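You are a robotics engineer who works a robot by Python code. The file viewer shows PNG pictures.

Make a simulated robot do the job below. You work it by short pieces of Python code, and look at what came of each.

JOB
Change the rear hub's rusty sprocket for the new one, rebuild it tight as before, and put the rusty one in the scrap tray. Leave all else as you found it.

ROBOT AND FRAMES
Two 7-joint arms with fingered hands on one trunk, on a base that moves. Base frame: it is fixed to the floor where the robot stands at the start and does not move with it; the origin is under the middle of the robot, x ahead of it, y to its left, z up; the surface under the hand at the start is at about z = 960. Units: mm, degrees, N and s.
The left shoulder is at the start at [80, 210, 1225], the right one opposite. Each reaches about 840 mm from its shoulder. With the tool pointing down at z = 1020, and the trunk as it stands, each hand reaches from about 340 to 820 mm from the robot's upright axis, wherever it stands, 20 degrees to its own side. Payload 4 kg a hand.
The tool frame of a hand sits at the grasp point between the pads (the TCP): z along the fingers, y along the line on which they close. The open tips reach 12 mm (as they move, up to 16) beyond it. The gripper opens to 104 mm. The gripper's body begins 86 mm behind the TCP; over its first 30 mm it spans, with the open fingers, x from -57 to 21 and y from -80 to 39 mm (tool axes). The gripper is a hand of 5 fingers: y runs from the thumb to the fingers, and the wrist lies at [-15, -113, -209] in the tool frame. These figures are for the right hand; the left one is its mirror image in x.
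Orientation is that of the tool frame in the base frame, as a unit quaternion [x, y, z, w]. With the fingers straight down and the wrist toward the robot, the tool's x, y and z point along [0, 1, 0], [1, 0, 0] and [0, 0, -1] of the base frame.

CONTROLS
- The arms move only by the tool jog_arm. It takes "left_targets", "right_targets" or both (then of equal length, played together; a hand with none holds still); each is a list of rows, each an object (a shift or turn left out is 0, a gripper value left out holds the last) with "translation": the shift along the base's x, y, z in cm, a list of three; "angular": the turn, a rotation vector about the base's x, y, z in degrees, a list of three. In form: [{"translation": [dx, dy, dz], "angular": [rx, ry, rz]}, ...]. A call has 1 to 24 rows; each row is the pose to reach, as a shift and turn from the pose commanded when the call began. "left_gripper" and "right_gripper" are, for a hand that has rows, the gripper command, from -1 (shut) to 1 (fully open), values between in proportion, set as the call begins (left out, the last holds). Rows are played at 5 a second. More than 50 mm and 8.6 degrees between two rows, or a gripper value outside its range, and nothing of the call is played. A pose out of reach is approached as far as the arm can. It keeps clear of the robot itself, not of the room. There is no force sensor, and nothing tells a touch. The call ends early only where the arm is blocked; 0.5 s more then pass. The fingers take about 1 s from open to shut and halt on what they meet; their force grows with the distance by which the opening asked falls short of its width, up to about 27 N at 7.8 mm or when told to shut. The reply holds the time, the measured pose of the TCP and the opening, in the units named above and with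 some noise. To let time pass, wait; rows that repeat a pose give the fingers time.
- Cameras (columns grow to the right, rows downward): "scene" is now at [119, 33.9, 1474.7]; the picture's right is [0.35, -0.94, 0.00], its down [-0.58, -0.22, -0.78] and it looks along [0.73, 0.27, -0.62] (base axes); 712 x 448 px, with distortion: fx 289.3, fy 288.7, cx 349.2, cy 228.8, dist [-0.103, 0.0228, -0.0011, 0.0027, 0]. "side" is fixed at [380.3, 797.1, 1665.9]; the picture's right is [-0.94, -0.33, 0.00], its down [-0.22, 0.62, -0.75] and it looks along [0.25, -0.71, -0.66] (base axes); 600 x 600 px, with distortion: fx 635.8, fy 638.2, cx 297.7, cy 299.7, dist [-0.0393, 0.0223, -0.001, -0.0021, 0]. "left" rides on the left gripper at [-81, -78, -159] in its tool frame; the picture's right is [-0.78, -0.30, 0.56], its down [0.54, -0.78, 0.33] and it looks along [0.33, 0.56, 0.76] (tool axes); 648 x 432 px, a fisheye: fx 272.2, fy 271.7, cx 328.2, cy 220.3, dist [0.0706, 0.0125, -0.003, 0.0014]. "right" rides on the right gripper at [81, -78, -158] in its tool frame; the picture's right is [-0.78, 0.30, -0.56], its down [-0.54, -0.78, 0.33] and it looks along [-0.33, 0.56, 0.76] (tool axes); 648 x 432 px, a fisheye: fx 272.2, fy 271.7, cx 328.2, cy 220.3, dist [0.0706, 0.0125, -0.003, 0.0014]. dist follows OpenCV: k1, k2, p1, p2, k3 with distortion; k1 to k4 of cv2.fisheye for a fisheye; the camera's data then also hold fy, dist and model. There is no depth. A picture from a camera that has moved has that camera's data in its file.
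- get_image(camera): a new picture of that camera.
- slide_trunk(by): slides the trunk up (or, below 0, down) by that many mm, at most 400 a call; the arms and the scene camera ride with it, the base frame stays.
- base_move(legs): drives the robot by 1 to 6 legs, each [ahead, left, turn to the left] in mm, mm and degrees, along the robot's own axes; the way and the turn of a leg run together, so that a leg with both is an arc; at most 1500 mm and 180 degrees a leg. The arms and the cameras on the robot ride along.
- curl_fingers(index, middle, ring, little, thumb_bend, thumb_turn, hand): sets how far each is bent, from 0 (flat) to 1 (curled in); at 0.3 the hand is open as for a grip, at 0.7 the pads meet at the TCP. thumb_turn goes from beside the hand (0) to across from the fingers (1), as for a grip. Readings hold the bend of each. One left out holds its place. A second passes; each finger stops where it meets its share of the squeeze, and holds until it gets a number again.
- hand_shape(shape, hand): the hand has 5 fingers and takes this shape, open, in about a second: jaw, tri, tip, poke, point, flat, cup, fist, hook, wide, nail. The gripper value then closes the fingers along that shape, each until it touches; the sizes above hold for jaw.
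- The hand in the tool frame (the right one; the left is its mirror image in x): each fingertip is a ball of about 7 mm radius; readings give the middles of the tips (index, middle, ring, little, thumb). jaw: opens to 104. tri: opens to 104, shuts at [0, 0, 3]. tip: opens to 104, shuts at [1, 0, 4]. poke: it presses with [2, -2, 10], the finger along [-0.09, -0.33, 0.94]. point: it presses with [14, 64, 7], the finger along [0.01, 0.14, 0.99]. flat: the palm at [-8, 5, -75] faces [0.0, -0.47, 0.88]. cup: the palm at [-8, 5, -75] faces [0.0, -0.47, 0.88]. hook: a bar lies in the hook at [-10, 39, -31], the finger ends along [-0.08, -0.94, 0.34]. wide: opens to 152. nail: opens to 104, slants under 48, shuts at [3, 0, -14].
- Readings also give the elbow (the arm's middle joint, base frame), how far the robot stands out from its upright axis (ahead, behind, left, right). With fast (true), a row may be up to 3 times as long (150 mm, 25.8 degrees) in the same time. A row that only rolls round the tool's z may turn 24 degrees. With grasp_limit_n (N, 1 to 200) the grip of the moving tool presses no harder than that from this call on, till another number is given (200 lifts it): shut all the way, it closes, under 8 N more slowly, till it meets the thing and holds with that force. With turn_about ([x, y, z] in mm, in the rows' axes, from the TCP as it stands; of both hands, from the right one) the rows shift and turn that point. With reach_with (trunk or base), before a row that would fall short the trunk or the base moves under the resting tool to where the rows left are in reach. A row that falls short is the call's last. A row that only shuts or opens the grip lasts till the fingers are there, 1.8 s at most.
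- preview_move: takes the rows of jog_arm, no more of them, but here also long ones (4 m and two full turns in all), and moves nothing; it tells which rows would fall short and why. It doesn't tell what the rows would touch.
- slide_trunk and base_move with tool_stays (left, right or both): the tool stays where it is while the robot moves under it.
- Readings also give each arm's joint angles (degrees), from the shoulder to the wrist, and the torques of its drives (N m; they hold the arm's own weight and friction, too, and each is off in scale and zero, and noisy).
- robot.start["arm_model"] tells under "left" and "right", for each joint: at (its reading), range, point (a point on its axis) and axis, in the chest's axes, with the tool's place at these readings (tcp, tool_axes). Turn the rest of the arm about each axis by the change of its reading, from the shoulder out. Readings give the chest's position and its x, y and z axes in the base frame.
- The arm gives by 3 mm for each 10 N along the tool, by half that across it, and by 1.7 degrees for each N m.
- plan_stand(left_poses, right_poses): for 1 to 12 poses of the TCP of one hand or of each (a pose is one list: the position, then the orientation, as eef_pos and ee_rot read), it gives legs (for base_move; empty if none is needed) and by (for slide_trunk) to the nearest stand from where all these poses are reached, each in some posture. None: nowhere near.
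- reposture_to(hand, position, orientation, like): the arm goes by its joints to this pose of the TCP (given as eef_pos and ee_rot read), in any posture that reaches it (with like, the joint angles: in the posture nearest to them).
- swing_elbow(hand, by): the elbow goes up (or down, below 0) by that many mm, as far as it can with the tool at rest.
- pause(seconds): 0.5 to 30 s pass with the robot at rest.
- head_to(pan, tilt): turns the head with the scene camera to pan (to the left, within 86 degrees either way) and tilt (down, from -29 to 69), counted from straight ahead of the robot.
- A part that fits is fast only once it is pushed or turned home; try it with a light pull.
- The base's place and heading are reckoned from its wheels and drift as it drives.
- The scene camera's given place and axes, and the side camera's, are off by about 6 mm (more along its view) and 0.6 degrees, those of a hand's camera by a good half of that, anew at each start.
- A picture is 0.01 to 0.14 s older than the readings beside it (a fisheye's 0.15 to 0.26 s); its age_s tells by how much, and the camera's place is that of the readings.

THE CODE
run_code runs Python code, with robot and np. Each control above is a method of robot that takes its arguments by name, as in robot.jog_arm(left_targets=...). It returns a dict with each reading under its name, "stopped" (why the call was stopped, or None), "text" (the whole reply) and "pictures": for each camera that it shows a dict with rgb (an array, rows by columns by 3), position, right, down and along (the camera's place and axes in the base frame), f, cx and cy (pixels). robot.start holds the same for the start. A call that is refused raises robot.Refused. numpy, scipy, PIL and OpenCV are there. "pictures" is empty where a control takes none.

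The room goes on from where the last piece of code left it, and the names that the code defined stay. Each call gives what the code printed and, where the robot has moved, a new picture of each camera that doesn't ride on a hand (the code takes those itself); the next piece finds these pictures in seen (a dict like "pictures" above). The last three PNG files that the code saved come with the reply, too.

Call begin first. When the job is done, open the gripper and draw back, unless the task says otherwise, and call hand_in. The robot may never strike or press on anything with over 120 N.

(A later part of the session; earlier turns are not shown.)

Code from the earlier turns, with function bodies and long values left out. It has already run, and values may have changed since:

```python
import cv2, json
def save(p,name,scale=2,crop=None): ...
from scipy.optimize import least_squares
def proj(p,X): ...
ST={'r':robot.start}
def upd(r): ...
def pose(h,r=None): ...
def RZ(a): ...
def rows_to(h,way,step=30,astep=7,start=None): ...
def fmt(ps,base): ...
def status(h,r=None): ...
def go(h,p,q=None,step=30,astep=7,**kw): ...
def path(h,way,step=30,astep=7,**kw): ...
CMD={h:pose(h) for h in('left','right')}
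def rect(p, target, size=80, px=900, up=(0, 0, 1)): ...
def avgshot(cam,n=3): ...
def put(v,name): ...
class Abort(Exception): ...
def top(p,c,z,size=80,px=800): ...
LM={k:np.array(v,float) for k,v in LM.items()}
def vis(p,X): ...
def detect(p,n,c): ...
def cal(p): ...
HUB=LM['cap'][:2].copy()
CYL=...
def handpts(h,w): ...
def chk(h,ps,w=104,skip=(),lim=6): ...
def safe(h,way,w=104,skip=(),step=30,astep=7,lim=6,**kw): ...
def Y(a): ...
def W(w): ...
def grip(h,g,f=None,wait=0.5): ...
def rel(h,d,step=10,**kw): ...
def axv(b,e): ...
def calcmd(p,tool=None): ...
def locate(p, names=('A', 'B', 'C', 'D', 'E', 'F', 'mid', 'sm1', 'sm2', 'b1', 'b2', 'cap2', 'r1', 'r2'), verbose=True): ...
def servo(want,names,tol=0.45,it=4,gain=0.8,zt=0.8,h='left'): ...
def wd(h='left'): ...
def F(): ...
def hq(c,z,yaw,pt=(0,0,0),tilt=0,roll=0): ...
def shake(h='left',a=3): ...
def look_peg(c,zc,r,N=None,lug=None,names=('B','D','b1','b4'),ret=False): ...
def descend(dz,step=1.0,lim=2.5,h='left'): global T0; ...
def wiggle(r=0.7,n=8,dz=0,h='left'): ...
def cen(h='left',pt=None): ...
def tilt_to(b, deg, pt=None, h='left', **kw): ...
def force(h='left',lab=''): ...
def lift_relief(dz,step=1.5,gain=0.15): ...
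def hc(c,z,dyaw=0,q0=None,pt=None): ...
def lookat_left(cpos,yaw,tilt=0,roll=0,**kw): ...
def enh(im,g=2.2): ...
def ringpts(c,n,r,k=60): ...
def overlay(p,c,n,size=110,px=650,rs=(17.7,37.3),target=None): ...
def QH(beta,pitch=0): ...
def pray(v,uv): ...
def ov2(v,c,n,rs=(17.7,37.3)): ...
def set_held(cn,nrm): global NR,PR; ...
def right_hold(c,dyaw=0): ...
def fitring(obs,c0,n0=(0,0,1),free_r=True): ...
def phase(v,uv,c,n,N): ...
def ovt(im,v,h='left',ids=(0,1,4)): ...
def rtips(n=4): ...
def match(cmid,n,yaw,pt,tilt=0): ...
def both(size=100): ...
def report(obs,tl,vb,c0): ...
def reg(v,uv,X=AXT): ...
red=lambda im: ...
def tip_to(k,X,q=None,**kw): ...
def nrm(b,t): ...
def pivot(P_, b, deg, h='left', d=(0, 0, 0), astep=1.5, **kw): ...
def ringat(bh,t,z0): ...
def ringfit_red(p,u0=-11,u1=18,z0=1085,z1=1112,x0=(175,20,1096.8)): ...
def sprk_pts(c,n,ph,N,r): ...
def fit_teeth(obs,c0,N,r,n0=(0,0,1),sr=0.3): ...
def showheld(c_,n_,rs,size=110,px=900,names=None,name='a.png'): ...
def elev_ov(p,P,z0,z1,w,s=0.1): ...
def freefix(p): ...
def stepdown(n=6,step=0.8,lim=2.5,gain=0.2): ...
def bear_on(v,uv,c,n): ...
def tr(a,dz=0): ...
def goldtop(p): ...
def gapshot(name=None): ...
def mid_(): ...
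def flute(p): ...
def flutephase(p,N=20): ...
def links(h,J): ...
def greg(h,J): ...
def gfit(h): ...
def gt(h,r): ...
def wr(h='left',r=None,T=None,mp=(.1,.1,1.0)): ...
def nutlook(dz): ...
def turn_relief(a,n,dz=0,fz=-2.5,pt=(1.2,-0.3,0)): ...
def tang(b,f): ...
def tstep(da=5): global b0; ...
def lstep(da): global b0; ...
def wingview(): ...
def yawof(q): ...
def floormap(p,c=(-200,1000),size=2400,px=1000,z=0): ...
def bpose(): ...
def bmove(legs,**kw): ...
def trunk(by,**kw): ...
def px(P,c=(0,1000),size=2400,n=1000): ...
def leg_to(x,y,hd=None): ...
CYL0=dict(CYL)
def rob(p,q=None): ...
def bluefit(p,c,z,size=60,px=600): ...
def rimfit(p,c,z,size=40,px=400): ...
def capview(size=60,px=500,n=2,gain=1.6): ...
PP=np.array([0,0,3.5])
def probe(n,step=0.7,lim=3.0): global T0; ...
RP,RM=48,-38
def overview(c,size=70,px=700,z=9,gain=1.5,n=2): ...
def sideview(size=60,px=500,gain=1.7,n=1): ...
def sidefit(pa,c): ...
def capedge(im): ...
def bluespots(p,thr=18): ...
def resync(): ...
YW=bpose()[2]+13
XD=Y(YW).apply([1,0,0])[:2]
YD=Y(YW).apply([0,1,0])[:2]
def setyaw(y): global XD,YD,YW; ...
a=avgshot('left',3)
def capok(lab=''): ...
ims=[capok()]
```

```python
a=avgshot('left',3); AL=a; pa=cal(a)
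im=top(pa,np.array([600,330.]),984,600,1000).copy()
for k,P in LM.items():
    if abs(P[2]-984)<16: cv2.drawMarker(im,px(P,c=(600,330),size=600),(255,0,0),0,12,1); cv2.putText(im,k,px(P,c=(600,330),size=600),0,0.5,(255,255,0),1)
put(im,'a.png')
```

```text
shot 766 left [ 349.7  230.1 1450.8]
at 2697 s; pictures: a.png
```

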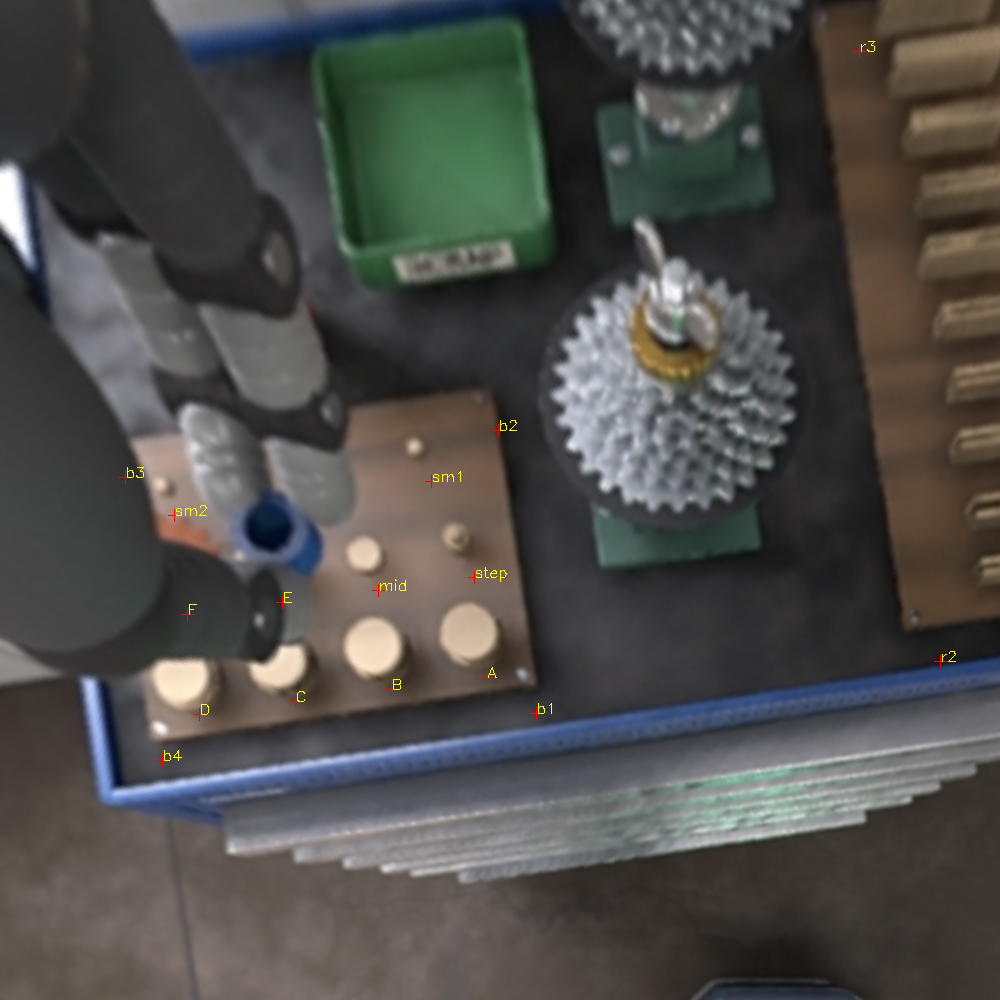

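```python
LM0={k:v.copy() for k,v in LM.items()}; HUB0=HUB.copy(); TRAY0=np.array([785,354.]); ORG=np.array([550,350,0.])
def T_(P,x): P=np.array(P,float); P3=np.r_[P[:2],P[2] if len(P)>2 else 0]; o=ORG+RZ(x[2]).apply(P3-ORG)+[x[0],x[1],0]; return o[:len(P)]
def setframe(x):
    global HUB,TRAY,FX
    FX=np.array(x,float); HUB=T_(HUB0,x); TRAY=T_(TRAY0,x)
    for k in LM0: LM[k]=T_(LM0[k],x)
    CYL.clear()
    for k,(a_,b_,r_,zt) in CYL0.items():
        if k=='nut': continue
        P=T_([a_,b_],x); CYL[k]=(P[0],P[1],r_,zt)
    CYL['hub2']=CYL['hub2'][:3]+(1147,)
def clear(h,p,q,w=104,skip=()):
    Hp=handpts(h,w); Xw=np.array(p)+q.apply(Hp[:,:3]); out={}
    for n,(x,y,r_,zt) in CYL.items():
        if n in skip or n[:3] in skip: continue
        a=np.hypot(Xw[:,0]-x,Xw[:,1]-y)-r_; b=Xw[:,2]-zt
        d=np.where((a>0)&(b>0),np.hypot(a,b),np.maximum(a,b))-Hp[:,3]; out[n]=d.min()
    P=T_([880,114],FX); nn=axv(7.5+FX[2],0)
    out['wall']=(-((Xw[:,0]-P[0])*nn[0]+(Xw[:,1]-P[1])*nn[1])+15-Hp[:,3]).min()
    return out
def fitframe(pics,names,x0=None):
    ob=[]
    for p in pics:
        q=cal(p)
        for n in names:
            if vis(q,LM[n]): ob.append((q,n,detect(q,n,LM[n])))
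    def res(x): return np.concatenate([proj(q,[T_(LM0[n],x)+[0,0,x[3]]])[0]-uv for q,n,uv in ob]+[[x[3]/3]])
    o=least_squares(res,np.r_[FX,0],loss='soft_l1',f_scale=0.5); e=np.linalg.norm(res(o.x)[:-1].reshape(-1,2),axis=1)
    print('frame',o.x,{n:round(float(v),1) for (q,n,uv),v in zip(ob,e)}); return o.x
setframe([26.5,12,1.4])
for it in range(2): x=fitframe([AL],('A','B','D','mid','sm1','sm2','b1','b2','b4','r2','cap2')); setframe(x[:3])
resync(); print(HUB,LM['B'],CMD['left'][0],CMD['right'][0])
PB=LM['B'][:2]
for yw in (-15,0,15):
    way=[hq(PB,1100,yw,PP),hq(PB,993,yw,PP),hq(PB,993,yw,PP,roll=-40),hq(PB,993,yw,PP),hq(PB,993,yw,PP,roll=25),hq(PB,993,yw,PP,roll=51)]
    print(yw,robot.preview_move(left_targets=fmt(way,CMD['left']))['text'].split('\n')[0][:200])
    m=chk('left',rows_to('left',way,8,3),28,('pegB',),-50); print({k:round(float(v),1) for k,v in m.items() if v<40})
```

```text
frame [26.09 12.11  1.17  1.74] {'A': 0.1, 'B': 0.4, 'D': 0.5, 'mid': 0.2, 'sm1': 0.2, 'sm2': 0.7, 'b1': 0.4, 'b2': 0.8, 'b4': 0.1, 'r2': 0.4, 'cap2': 0.1}
frame [26.   12.03  1.18  1.82] {'A': 0.1, 'B': 0.3, 'D': 0.6, 'mid': 0.2, 'sm1': 0.3, 'sm2': 0.7, 'b1': 0.4, 'b2': 0.7, 'b4': 0.1, 'r2': 0.4, 'cap2': 0.1}
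[606.74 227.08] [511.43 405.79 984.57] [ 429.9   311.53 1291.5 ] [ 615.63  -85.97 1277.8 ]
-15 every row is in reach
{'pegA': 4.3, 'pegC': 14.2, 'pegD': 27.4, 'pegE': -3.3, 'pegF': 33.7, 'pegmid': 15.7, 'pegstep': 33.8, 'rusty': 14.5}
0 every row is in reach
{'hub0': 30.9, 'pegA': 11.4, 'pegC': 7.9, 'pegD': 23.7, 'pegE': -1.9, 'pegF': 29.5, 'pegmid': 24.3, 'pegstep': 24.6, 'rusty': 9.5}
15 every row is in reach
{'hub0': 27.7, 'pegA': 20.2, 'pegC': -6.9, 'pegD': 23.0, 'pegE': 9.2, 'pegF': 26.2, 'pegmid': 24.0, 'pegstep': 21.5, 'rusty': 6.3}
at 2700 s; pictures: scene, side
```

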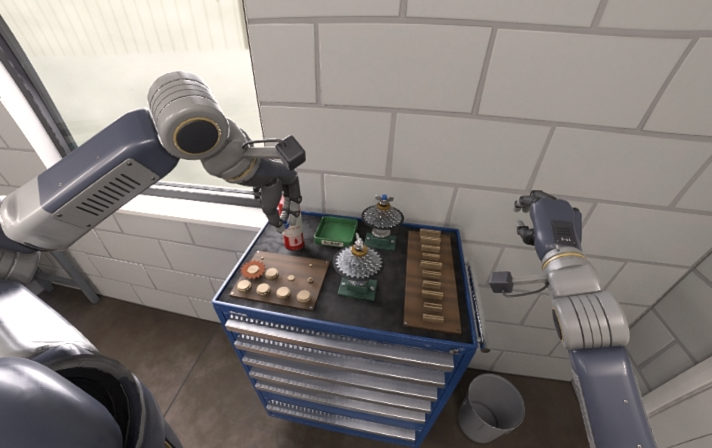

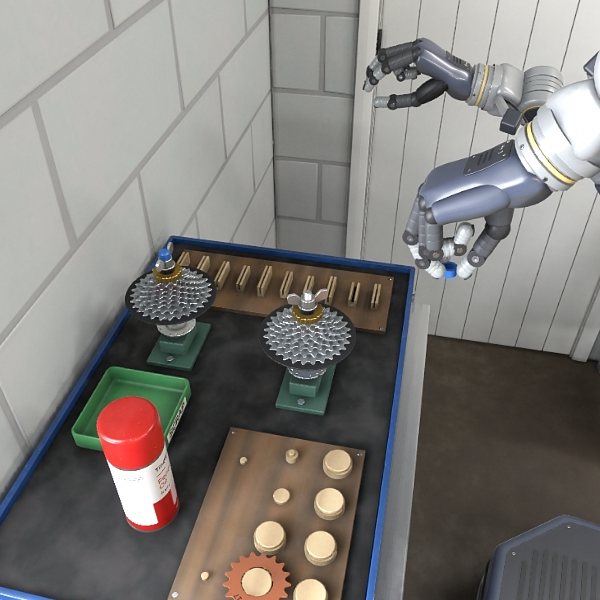

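```python
setyaw(0); PT=np.array([0,0.5,3.6]); ZB=LM['B'][2]
safe('left',[hq(PB,1200,YW,PT),hq(PB,ZB+45,YW,PT)],w=12,step=15)
upd(robot.pause(seconds=0.5)); a=avgshot('left',2); NMB=('A','mid','sm1','b1','b2','C')
q_,t=locate(a,NMB); e=CMD['left'][0]-t; print(e)
go('left',*hq(PB+e[:2],ZB+18+e[2],YW,PT),step=6,quiet=True); upd(robot.pause(seconds=0.5)); a=avgshot('left',2); q_,t=locate(a,('A','mid','sm1','b1','b2'))
put(np.concatenate([rect(q_,np.r_[PB,ZB+5],90,600)['rgb'],capview(45,600,1,1.1)],1),'a.png'); print(t+CMD['left'][1].apply(PT),PB,ZB)
```

```text
left t 2705.8 pos [ 511.   404.1 1034.5] err [ 0.07 -1.69  1.33] aerr [ 0.   -0.16 -0.16] w 8.1 J [75.0, 68.4, -88.8, 93.0, 55.7, -56.9, 21.2] stopped None
shot 767 left [ 431.   324.4 1191. ]
tcp [ 512.62  403.38 1033.57] minus cmd [ 1.69 -2.41  0.4 ] rot [-0.02 -0.16 -0.26] {'A': np.float64(0.2), 'mid': np.float64(0.3), 'sm1': np.float64(0.1), 'b1': np.float64(0.2), 'b2': np.float64(0.5), 'C': np.float64(0.2)}
[-1.69  2.41 -0.4 ]
shot 768 left [ 428.8  327.3 1163.4]
tcp [ 510.22  405.73 1005.15] minus cmd [ 0.98 -2.47 -0.63] rot [ 0.   -0.26 -0.34] {'A': np.float64(0.5), 'mid': np.float64(1.0), 'sm1': np.float64(0.1), 'b1': np.float64(0.4), 'b2': np.float64(0.1)}
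shot 769 left [ 428.8  327.3 1163.4]
[ 510.72  405.73 1001.55] [511.43 405.79] 984.5737733282103
at 2708 s; pictures: scene, side, a.png
```

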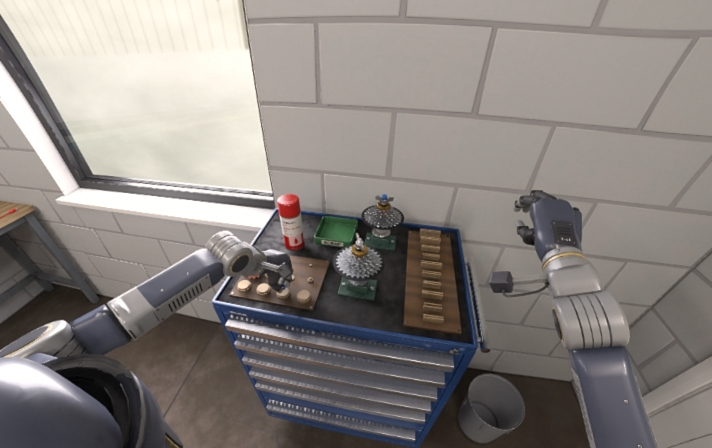

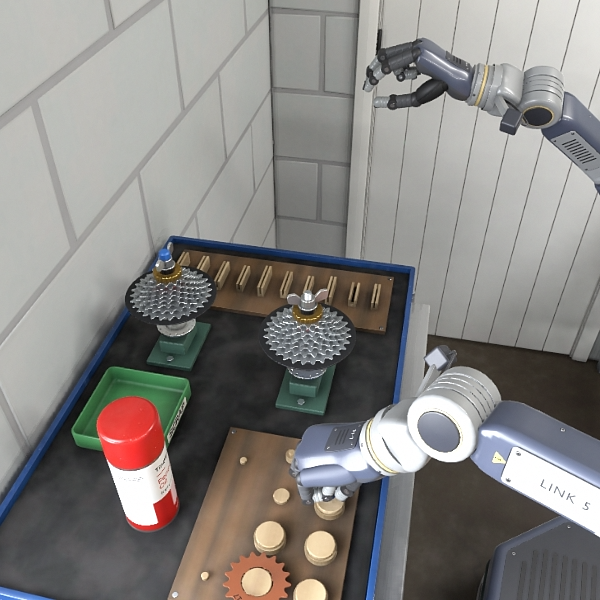

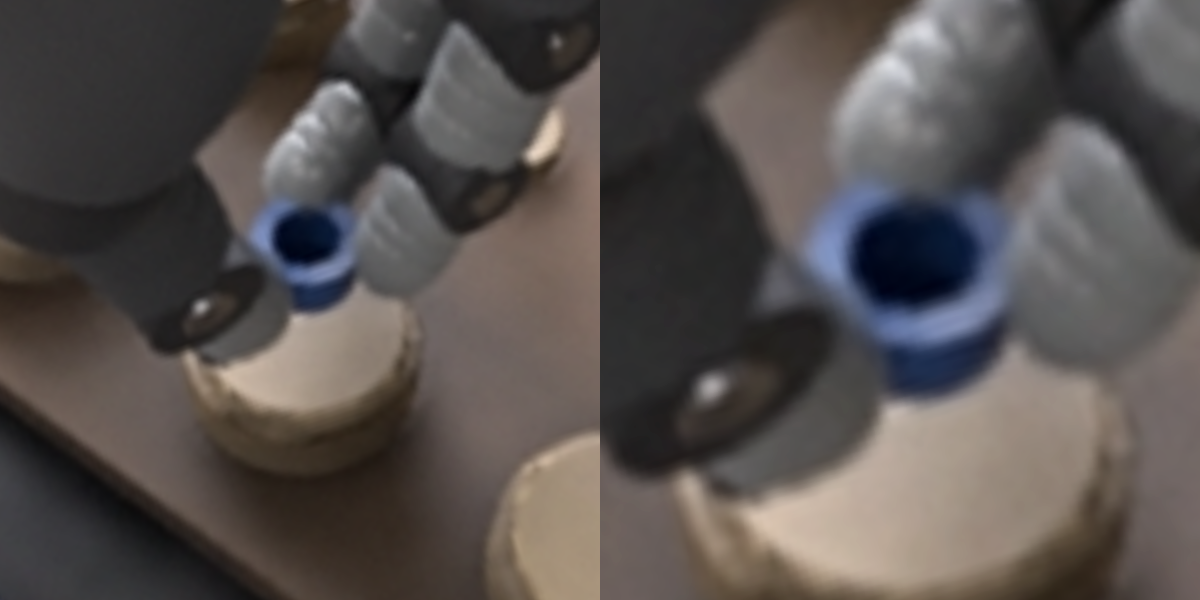

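```python
rel('left',[0.7,0,-5.5],step=2,quiet=True); upd(robot.pause(seconds=0.5))
hit=probe(10,0.6,lim=2.0); print(hit); im0=capview(50,500,1,1.1)
if hit:
    rel('left',[0,0,0.5],quiet=True); grip('left',W(16),3); im1=capview(50,500,1,1.1); grip('left',W(26)); rel('left',[0,0,45],step=8,quiet=True); upd(robot.pause(seconds=0.5))
    a=avgshot('left',2); q_,t=locate(a,('A','mid','sm1','b1','b2')); CP=rimfit(q_,PB,ZB+10.8)[0]; print(CP,PB)
    put(np.concatenate([im0,im1,rect(q_,np.r_[PB,ZB+5],60,500)['rgb']],1),'a.png')
```

```text
pp z 996.1 true 996.8 [ 0.17 -0.12 -0.28]
  pp z 995.5 true 995.9 [ 0.07 -0.29 -0.17]
  pp z 994.9 true 995.9 [-0.08 -0.15  0.08]
  pp z 994.3 true 995.9 [ 0.04 -0.27  0.07]
  pp z 993.7 true 993.4 [ 0.24 -0.03 -0.42]
  pp z 993.1 true 993.4 [-0.18 -0.19  0.06]
  pp z 992.5 true 992.3 [ 0.21 -0.22 -0.38]
  pp z 991.9 true 991.1 [ 0.26  0.11 -0.18]
  pp z 991.3 true 991.1 [-0.02 -0.02  0.15]
  pp z 990.7 true 992.0 [ 0.34 -0.45 -1.71]
False
shot 770 left [ 428.7  327.9 1153.4]
at 2720 s; pictures: scene, side
```

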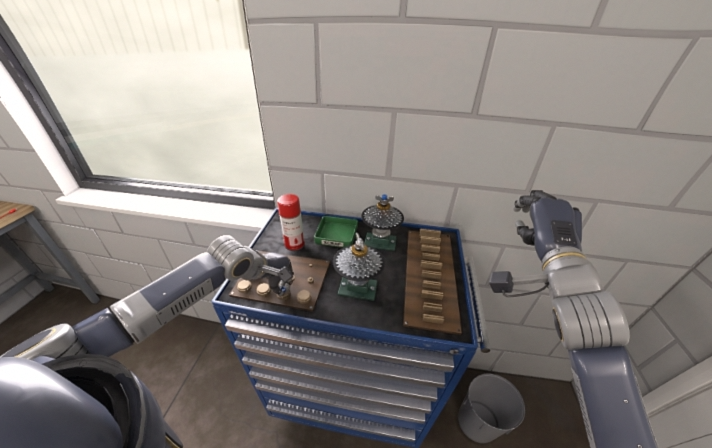

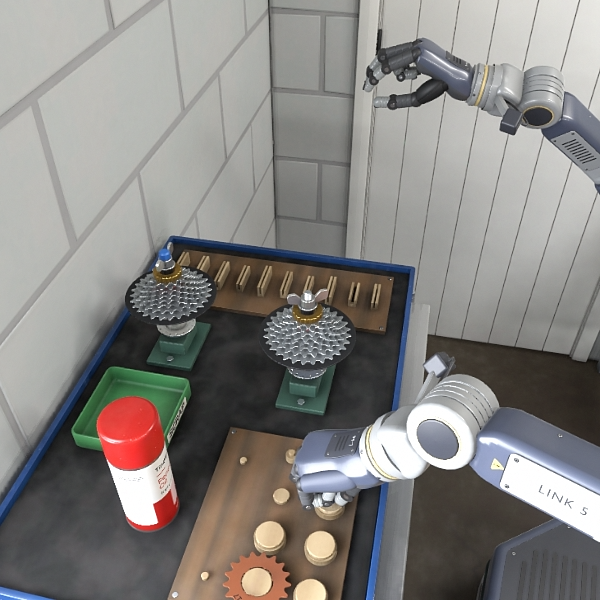

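```python
grip('left',W(16),3); im1=capview(50,500,1,1.1); rel('left',[0,0,1],quiet=True); grip('left',W(26)); rel('left',[0,0,50],step=8,quiet=True); upd(robot.pause(seconds=0.5))
a=avgshot('left',2); q_,t=locate(a,('A','mid','sm1','b1','b2')); CP=rimfit(q_,PB,ZB+10.8)[0]; print(CP,PB)
put(np.concatenate([im0,im1,rect(q_,np.r_[PB,ZB+5],60,500)['rgb']],1),'a.png')
```

```text
w 14.2 tips [[-9.2, 14.9, 3.4], [8.3, 15.6, 3.5], [25.0, -6.5, -57.7], [35.8, -7.3, -64.1], [-0.4, -14.5, 2.7]] bend [0.63, 0.64, 0.97, 0.98, 0.65, 1.0] tq [0.2, 16.31, 7.41, 4.61, -0.26, 0.96, -0.02]
shot 771 left [ 428.7  327.8 1153.2]
w 25.0 tips [[-8.7, 19.6, 4.1], [8.2, 19.5, 4.2], [25.8, -6.6, -55.9], [36.2, -7.9, -61.1], [0.2, -20.9, 2.4]] bend [0.6, 0.6, 0.95, 0.96, 0.6, 1.0] tq [0.11, 16.24, 7.5, 4.77, -0.23, 0.99, -0.03]
shot 772 left [ 428.   327.  1203.8]
tcp [ 509.67  406.34 1045.77] minus cmd [-0.27 -1.86  0.49] rot [ 0.04 -0.16 -0.23] {'A': np.float64(0.2), 'mid': np.float64(0.3), 'sm1': np.float64(0.5), 'b1': np.float64(0.3), 'b2': np.float64(0.4)}
[510.72 405.5 ] [511.43 405.79]
at 2725 s; pictures: scene, side, a.png
```

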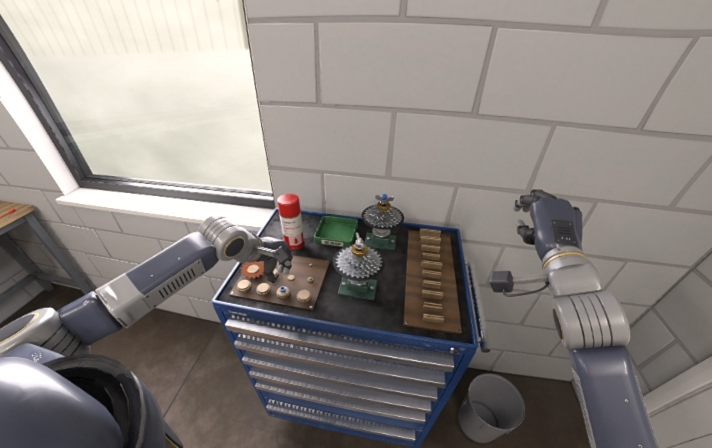

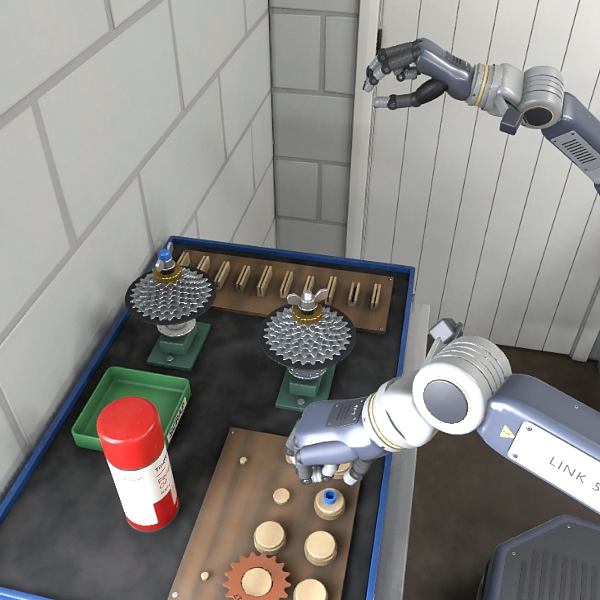

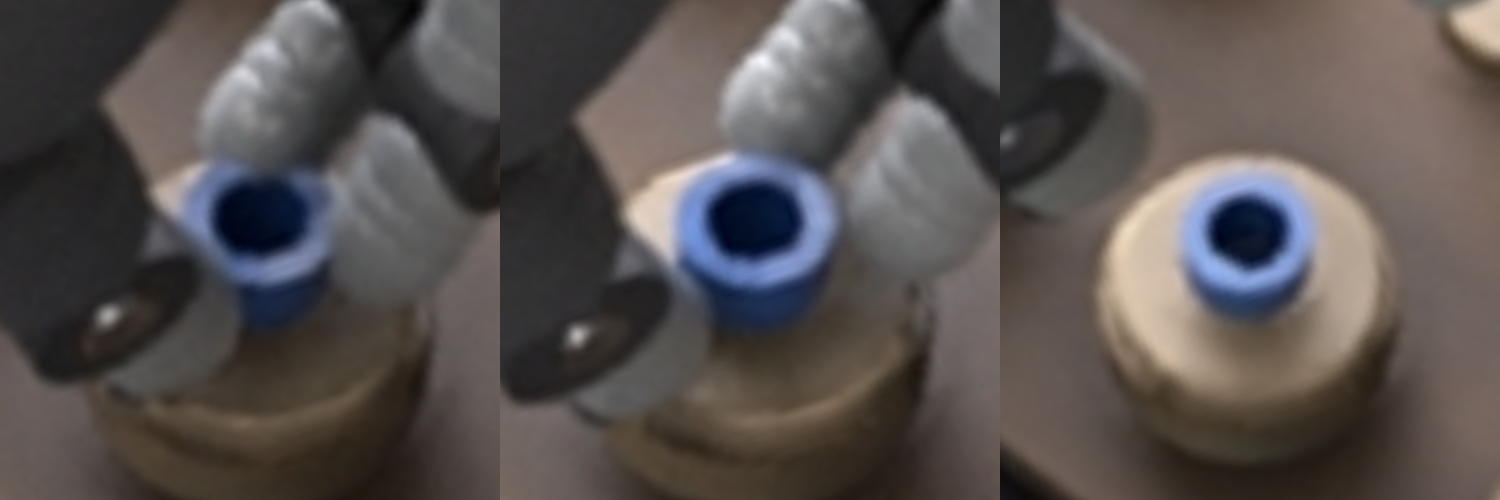

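```python
rel('left',[0,0,150],step=25,quiet=True); trunk(-110)
upd(robot.hand_shape(shape='tip',hand='left')); grip('left',W(27),3); PT=PP.copy()
def overview(c,size=70,px=700,z=9,gain=1.0,n=2):
    a=avgshot('left',n); pa=calcmd(a); v=rect(pa,np.r_[c[:2],z],size,px,up=np.r_[YD,0]); im=np.clip(v['rgb']*gain,0,255).astype(np.uint8)
    uv=proj(v,[cen()+np.r_[YD,0]*s for s in (-25,25,0)]); cv2.line(im,tuple(uv[0].round().astype(int)),tuple(uv[1].round().astype(int)),(255,0,0),1); cv2.drawMarker(im,tuple(uv[2].round().astype(int)),(255,0,0),0,12,1)
    ST['a']=a; return im,pa
safe('left',[hq(CP,ZB+75,YW,PP),hq(CP,ZB+60,YW,PP,roll=RM),hq(CP,ZB+27,YW,PP,roll=RM)],w=27,skip=('peg',),step=10,astep=6); upd(robot.pause(seconds=0.5))
im,pa=overview(CP,z=ZB+9); q_,t=locate(ST['a'],('A','mid','sm1','b1','b2')); DZ=CMD['left'][0][2]-t[2]
c,d=rimfit(pa,CP,ZB+10.8+DZ); print(c,d,cen(),DZ); put(im,'a.png')
```

```text
trunk [-600.0, 240.0] None  err [-0.94 -2.2   0.82] [-1.03  0.57  0.7 ]
w 27.9 tips [[-0.5, 19.8, 4.1], [8.5, -4.0, -46.9], [25.8, -6.6, -55.9], [36.6, -8.1, -62.0], [0.6, -22.2, 3.2]] bend [0.59, 0.93, 0.95, 0.96, 0.59, 1.0] tq [-0.03, 17.46, 7.85, 1.16, -0.26, 0.97, 0.01]
left t 2735.8 pos [ 510.1  405.2 1014.4] err [-0.62 -2.45  0.07] aerr [-0.05 -0.16 -0.2 ] w 27.9 J [76.7, 64.9, -67.4, 76.5, 97.5, -69.1, 1.7] stopped None
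shot 773 left [ 431.1  440.  1190.2]
tcp [ 511.11  403.92 1015.23] minus cmd [ 0.39 -3.73  0.9 ] rot [ 0.02 -0.01  0.04] {'A': np.float64(0.4), 'mid': np.float64(4.2), 'sm1': np.float64(1.6), 'b1': np.float64(0.3), 'b2': np.float64(0.3)}
[509.5  410.62] 17.34807283789904 [ 510.72  405.5  1011.57] -0.900156010183423
at 2736 s; pictures: scene, side, a.png
```

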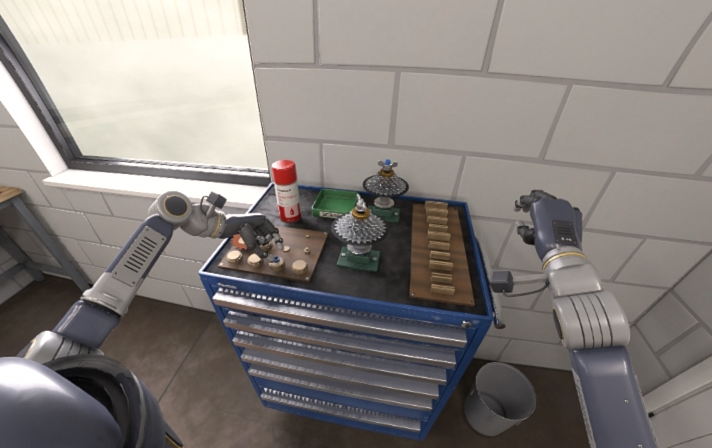

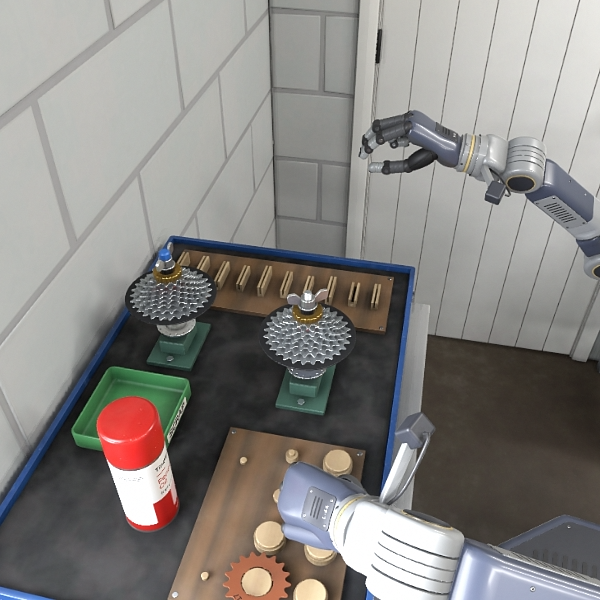

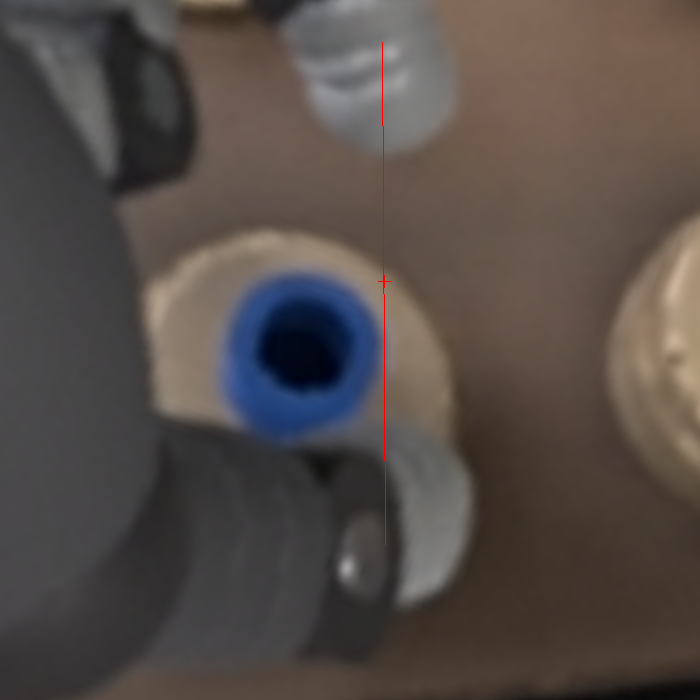

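```python
c=np.array([510.0,410.3])
path('left',[hq(c,ZB+25,YW,PP,roll=RM),hq(c,ZB+11,YW,PP,roll=RM)],step=3,quiet=True); upd(robot.pause(seconds=0.5))
im0,pa=overview(c,50,600,z=ZB+9)
hit=probe(8,0.6,lim=1.8); print(hit)
if hit: rel('left',[0,0,0.7],quiet=True)
im,pa=overview(c,50,600,z=ZB+9); put(np.concatenate([im0,im],1),'a.png'); print(cen()[2]-ZB)
```

```text
shot 774 left [ 430.8  443.7 1172.5]
  pp z 995.0 true 994.3 [-0.18  0.32  0.16]
  pp z 994.4 true 994.2 [-0.34  0.05  0.5 ]
  pp z 993.8 true 994.3 [-0.17  0.3   0.2 ]
  pp z 993.2 true 994.3 [-0.25 -0.1   0.15]
  pp z 992.6 true 994.3 [-0.29  0.14  0.32]
  pp z 992.0 true 992.1 [ 0.02  0.06 -0.05]
  pp z 991.4 true 992.2 [-0.04 -0.07  0.13]
  pp z 990.8 true 992.8 [-0.16  0.35  0.27]
False
shot 775 left [ 430.5  443.4 1168.7]
6.199999999999818
at 2747 s; pictures: scene, side, a.png
```

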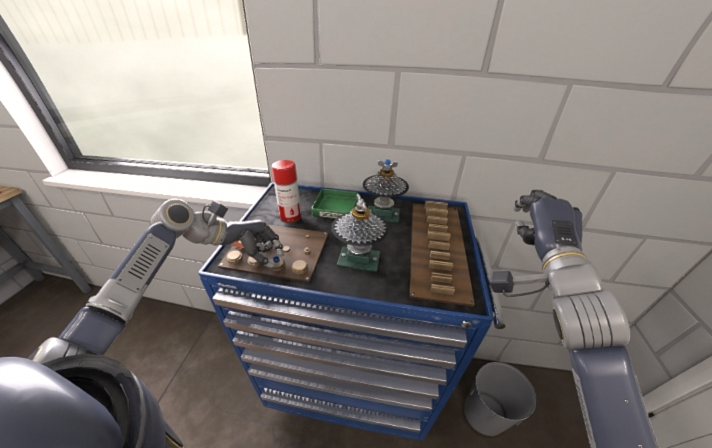

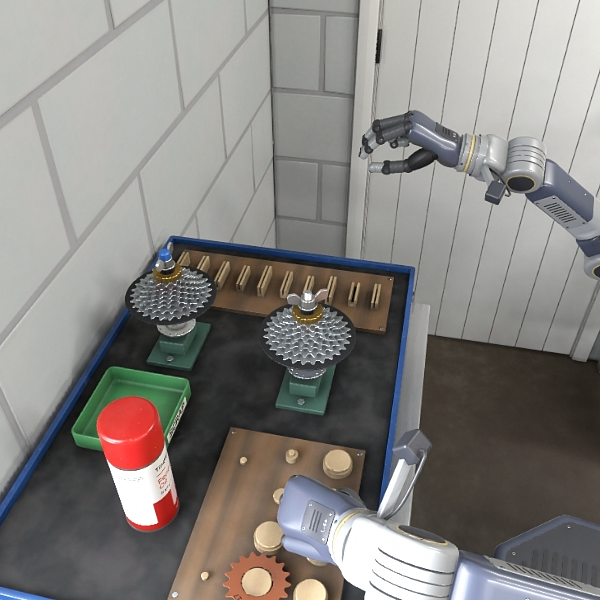

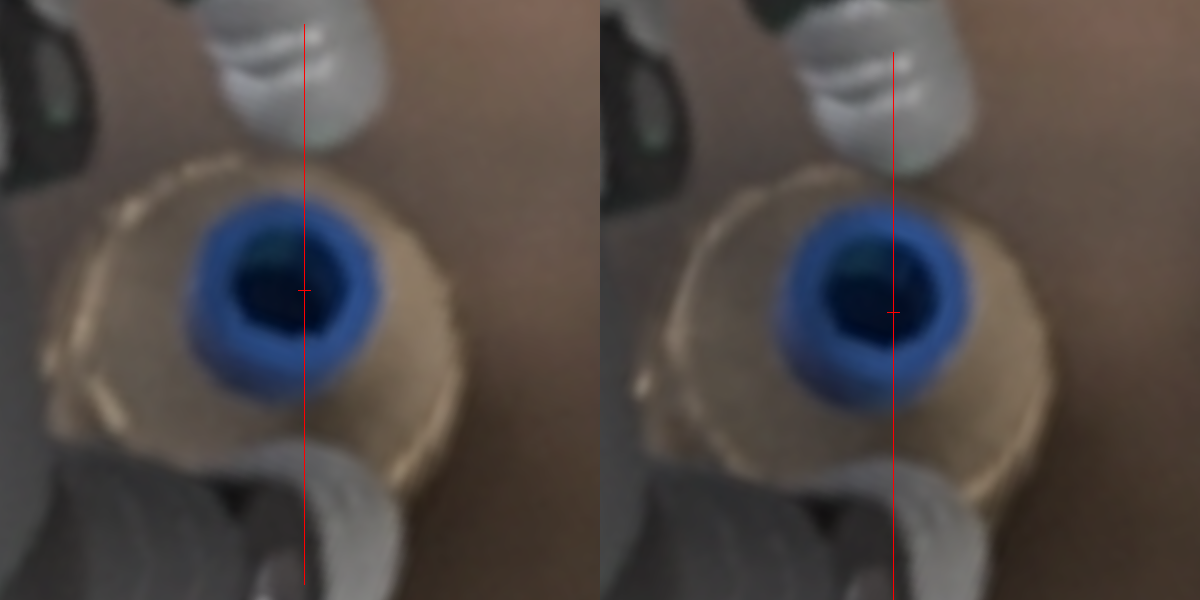

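```python
import inspect
print(CMD['left'],PT,PP,YW,RM,XD,YD,PB,ZB)
status('left')
```

```text
(array([510.  , 412.45, 993.53]), Rotation.from_matrix(array([[ 0.  ,  1.  ,  0.  ],
                            [ 0.79,  0.  , -0.62],
                            [-0.62,  0.  , -0.79]]))) [0.  0.  3.5] [0.  0.  3.5] 0 -38 [0. 1.] [1. 0.] [511.43 405.79] 984.5737733282103
left t 2746.7 pos [508.9 407.9 995.6] err [-1.1  -4.55  2.07] aerr [-0.05 -0.16 -0.2 ] w 27.9 J [76.8, 62.5, -67.8, 75.3, 96.5, -68.4, -0.8] stopped None
at 2747 s; pictures: none, as the robot has not moved
```

```python
rel('left',np.r_[1.7*XD+1.0*YD,0.7],quiet=True); upd(robot.pause(seconds=0.6))
im,pa=overview(PB,70,700,ZB+10.8)
sv=sideview(60,700)
put(np.hstack([im,sv]),'a.png')
print(cen(), pose('left')[0]+pose('left')[1].apply(PT))
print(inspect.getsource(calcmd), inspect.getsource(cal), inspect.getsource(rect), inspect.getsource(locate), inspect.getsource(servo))
```

```text
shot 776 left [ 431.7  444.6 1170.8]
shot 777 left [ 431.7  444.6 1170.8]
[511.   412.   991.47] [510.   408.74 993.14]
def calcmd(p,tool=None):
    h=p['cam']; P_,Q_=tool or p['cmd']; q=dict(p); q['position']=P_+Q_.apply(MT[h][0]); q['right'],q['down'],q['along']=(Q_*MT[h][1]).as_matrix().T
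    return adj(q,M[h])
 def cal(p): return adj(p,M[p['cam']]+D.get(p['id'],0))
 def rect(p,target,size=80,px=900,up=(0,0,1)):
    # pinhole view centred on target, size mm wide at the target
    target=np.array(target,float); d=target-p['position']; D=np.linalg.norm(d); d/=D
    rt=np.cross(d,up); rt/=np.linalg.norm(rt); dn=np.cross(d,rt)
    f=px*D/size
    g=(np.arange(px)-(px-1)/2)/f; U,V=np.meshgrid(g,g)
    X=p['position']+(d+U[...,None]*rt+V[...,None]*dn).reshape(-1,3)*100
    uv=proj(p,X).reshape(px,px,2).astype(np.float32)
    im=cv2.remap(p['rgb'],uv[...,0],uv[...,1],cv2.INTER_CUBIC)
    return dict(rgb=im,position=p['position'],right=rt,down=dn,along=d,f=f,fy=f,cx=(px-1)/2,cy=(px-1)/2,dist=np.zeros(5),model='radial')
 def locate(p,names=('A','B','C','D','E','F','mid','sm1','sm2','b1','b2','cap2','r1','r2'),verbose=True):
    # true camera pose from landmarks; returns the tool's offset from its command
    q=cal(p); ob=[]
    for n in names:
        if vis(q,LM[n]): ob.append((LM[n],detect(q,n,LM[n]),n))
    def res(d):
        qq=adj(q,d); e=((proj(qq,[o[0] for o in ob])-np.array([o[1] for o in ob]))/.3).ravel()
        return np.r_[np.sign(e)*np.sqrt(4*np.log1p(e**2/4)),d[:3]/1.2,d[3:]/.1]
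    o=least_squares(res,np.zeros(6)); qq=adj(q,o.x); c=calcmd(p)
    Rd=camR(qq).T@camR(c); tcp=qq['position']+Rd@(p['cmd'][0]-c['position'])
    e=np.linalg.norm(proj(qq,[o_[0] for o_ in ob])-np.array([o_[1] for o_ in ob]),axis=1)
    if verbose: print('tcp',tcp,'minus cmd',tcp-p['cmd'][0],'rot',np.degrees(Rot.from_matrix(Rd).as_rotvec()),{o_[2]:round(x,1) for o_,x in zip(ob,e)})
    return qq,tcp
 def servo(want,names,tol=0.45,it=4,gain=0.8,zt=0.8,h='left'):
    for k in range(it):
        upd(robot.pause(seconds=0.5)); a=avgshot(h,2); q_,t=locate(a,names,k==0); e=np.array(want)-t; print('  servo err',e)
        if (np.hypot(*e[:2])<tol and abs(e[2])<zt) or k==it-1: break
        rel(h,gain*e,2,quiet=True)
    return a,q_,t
at 2748 s; pictures: scene, side, a.png
```

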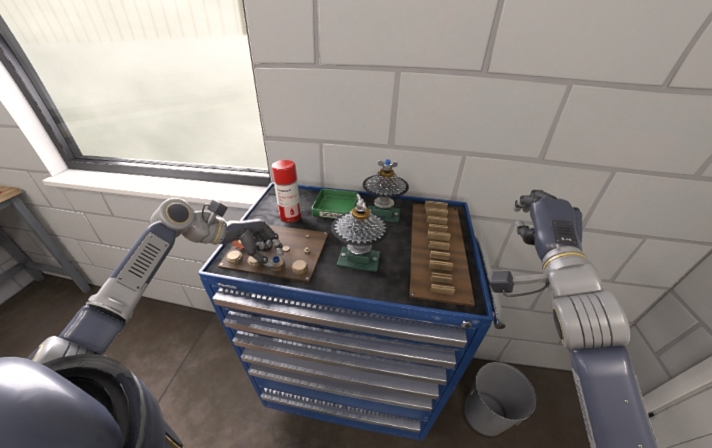

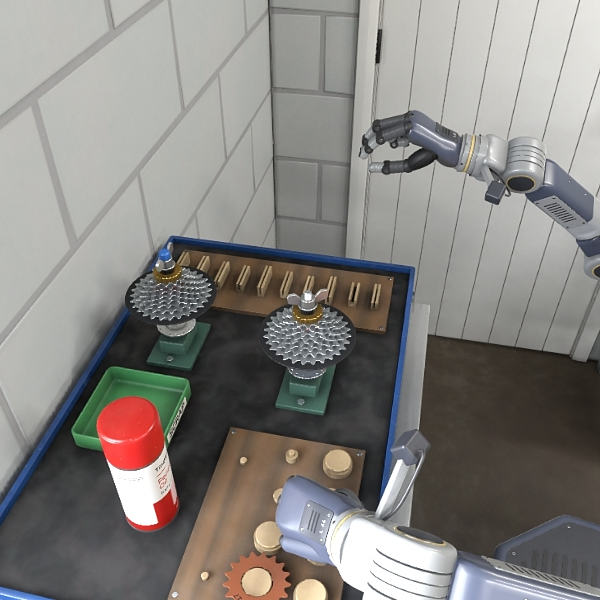

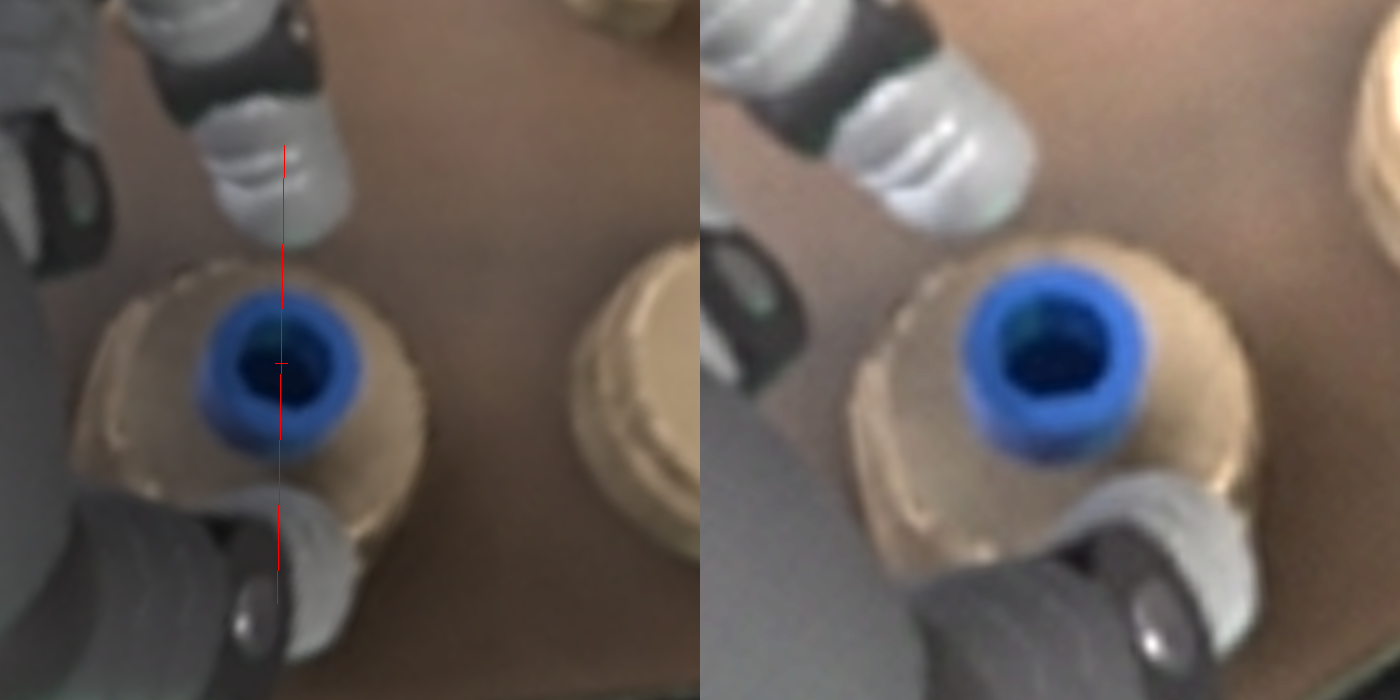

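```python
rel('left',[0,0,-0.4],quiet=True)
grip('left',-1,2,wait=1.0)
im,pa=overview(PB,70,700,ZB+10.8)
print(wd())
for k in range(3):
    rel('left',[0,0,2],quiet=True); print(wd())
im2,pa=overview(PB,70,700,ZB+16.8)
put(np.hstack([im,im2]),'a.png')
```

```text
w 13.7 tips [[0.1, 14.2, 4.7], [10.1, -3.1, -51.6], [25.0, -7.3, -58.1], [37.3, -6.5, -64.5], [-0.7, -16.3, 3.5]] bend [0.63, 0.95, 0.97, 0.98, 0.65, 1.0] tq [0.24, 18.16, 6.32, 5.0, 0.76, 0.66, -0.12]
shot 778 left [ 432.2  444.5 1168.9]
13.7
14.9
14.9
14.9
shot 779 left [ 430.5  445.3 1174.9]
at 2753 s; pictures: scene, side, a.png
```

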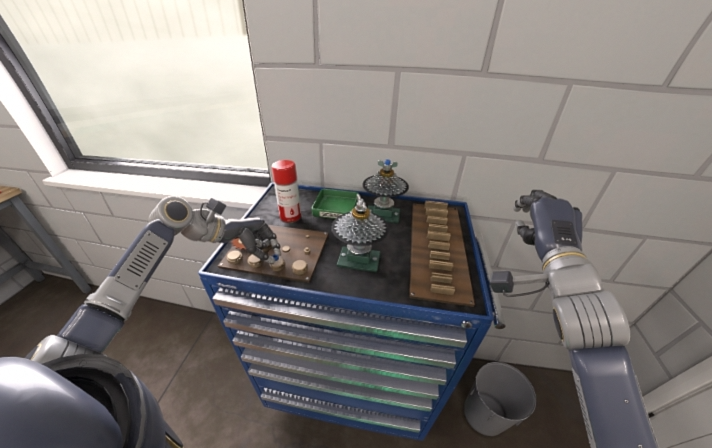

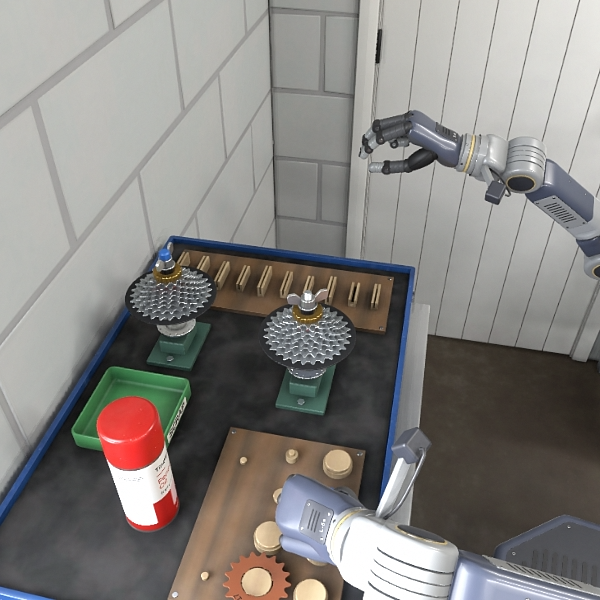

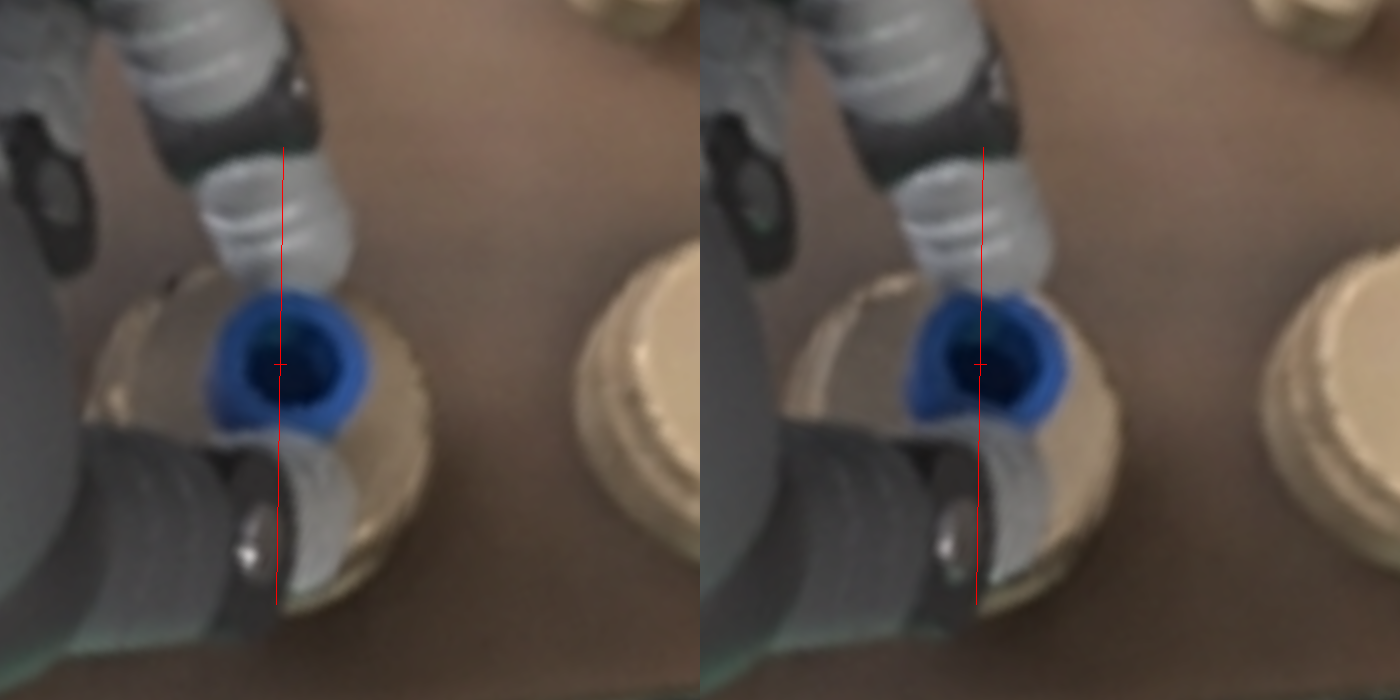

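```python
c0=cen().copy(); print(c0)
way=[hq(c0,c0[2]+5,YW,PP,roll=r) for r in np.linspace(-38,49,8)]
try:
    print(safe('left',way,15))
except Exception as e: print('ERR',e)
```

```text
[511.   412.   997.07]
ERR clearance {'pegB': np.float64(4.1), 'pegC': np.float64(1.6), 'pegE': np.float64(3.1)}
at 2753 s; pictures: none, as the robot has not moved
```

```python
for dz in (0,5,10):
    for r in (-38,-20,0,20,40,49):
        p,q=hq(c0,c0[2]+dz,YW,PP,roll=r)
        m=clear('left',p,q,15,())
        print(dz,r,{k:round(float(v),1) for k,v in m.items() if v<12})
print({k:np.round(v,1) for k,v in LM.items()})
print(CYL)
```

```text
0 -38 {'pegB': 0.4, 'pegC': 0.5, 'pegE': 2.1, 'rusty': 8.8}
0 -20 {'pegB': 3.1, 'pegC': 9.5, 'pegE': 10.1}
0 0 {'pegB': 6.1}
0 20 {'pegB': 3.0}
0 40 {'pegB': 0.2}
0 49 {'pegB': -0.9}
5 -38 {'pegB': 5.4, 'pegC': 1.6, 'pegE': 3.1}
5 -20 {'pegB': 8.0}
5 0 {'pegB': 11.1}
5 20 {'pegB': 8.0}
5 40 {'pegB': 5.2}
5 49 {'pegB': 4.1}
10 -38 {'pegB': 10.4, 'pegC': 4.5, 'pegE': 5.7}
10 -20 {}
10 0 {}
10 20 {}
10 40 {'pegB': 10.2}
10 49 {'pegB': 9.1}
{'A': array([520. , 348.5, 984.7]), 'B': array([511.4, 405.8, 984.6]), 'C': array([503. , 463.3, 984.2]), 'D': array([494.2, 520.9, 983.7]), 'E': array([562.3, 472.2, 984.3]), 'F': array([553.6, 529.3, 984.5]), 'mid': array([570.8, 414.7, 974.2]), 'sm1': array([636.4, 384.2, 974.3]), 'sm2': array([613.4, 538.3, 974.8]), 'b1': array([498.6, 318.6, 969.6]), 'b2': array([668.3, 344.7, 969.1]), 'b3': array([635.1, 567.8, 970.4]), 'b4': array([465.8, 542.2, 969.7]), 'r1': array([553.5, -47.4, 969.8]), 'cap': array([ 606.7,  227.1, 1138. ]), 'cap2': array([ 820.1,  218.7, 1138. ]), 'r2': array([534.9,  76.9, 968.9]), 'r3': array([900.2, 132.9, 972.2]), 'step': array([579.5, 357.2, 984. ])}
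{'can': (np.float64(713.5780503854497), np.float64(480.88645078353), 31, 1140), 'far0': (np.float64(820.1456249478925), np.float64(218.73472820715557), 68, 1064), 'far1': (np.float64(820.1456249478925), np.float64(218.73472820715557), 48, 1085), 'far2': (np.float64(820.1456249478925), np.float64(218.73472820715557), 32, 1145), 'hub0': (np.float64(606.7416610568413), np.float64(227.08212856067334), 68, 1064), 'hub1': (np.float64(606.7416610568413), np.float64(227.08212856067334), 48, 1082), 'hub2': (np.float64(606.7416610568413), np.float64(227.08212856067334), 28, 1147), 'pegA': (np.float64(520.004181336188), np.float64(348.51771062321325), 19, 984.5), 'pegB': (np.float64(511.42899967169836), np.float64(405.78945342486486), 19, 984.5), 'pegC': (np.float64(503.00188306197583), np.float64(463.3167120991644), 19, 984.5), 'pegD': (np.float64(494.2158435112151), np.float64(520.8974288852315), 19, 984.5), 'pegE': (np.float64(562.2749805452976), np.float64(472.1785460956818), 19, 984.5), 'pegF': (np.float64(553.5501084481248), np.float64(529.3440452211076), 19, 984.5), 'pegmid': (np.float64(570.8456267095504), np.float64(414.68231166180567), 10, 974.5), 'pegstep': (np.float64(579.4915750543327), np.float64(357.4001473597182), 8, 984.5), 'rusty': (np.float64(553.5501084481248), np.float64(529.3440452211076), 38, 991)}
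at 2753 s; pictures: none, as the robot has not moved
```

```python
rel('left',[0,0,8],step=3,quiet=True); c0=cen().copy(); print(wd())
ims=[sideview(60,450)]
for r in (-10,20,49):
    go('left',*hq(c0,c0[2],YW,PP,roll=r),step=10,astep=5,quiet=True); print(r,wd())
    ims.append(sideview(60,450))
put(np.vstack([np.hstack(ims[:2]),np.hstack(ims[2:])]),'a.png'); status('left')
```

```text
14.9
shot 780 left [ 429.9  445.8 1183.5]
-10 14.9
shot 781 left [ 430.7  357.4 1178.6]
20 14.9
shot 782 left [ 433.4  277.4 1129.1]
49 14.9
shot 783 left [ 431.9  233.9 1049.5]
left t 2759.0 pos [ 510.6  407.7 1007.1] err [-0.4  -1.66 -0.27] aerr [-0.04 -0.03  0.07] w 14.9 J [52.4, 87.9, -102.5, 103.3, 27.1, -89.8, 41.3] stopped None
at 2759 s; pictures: scene, side, a.png
```

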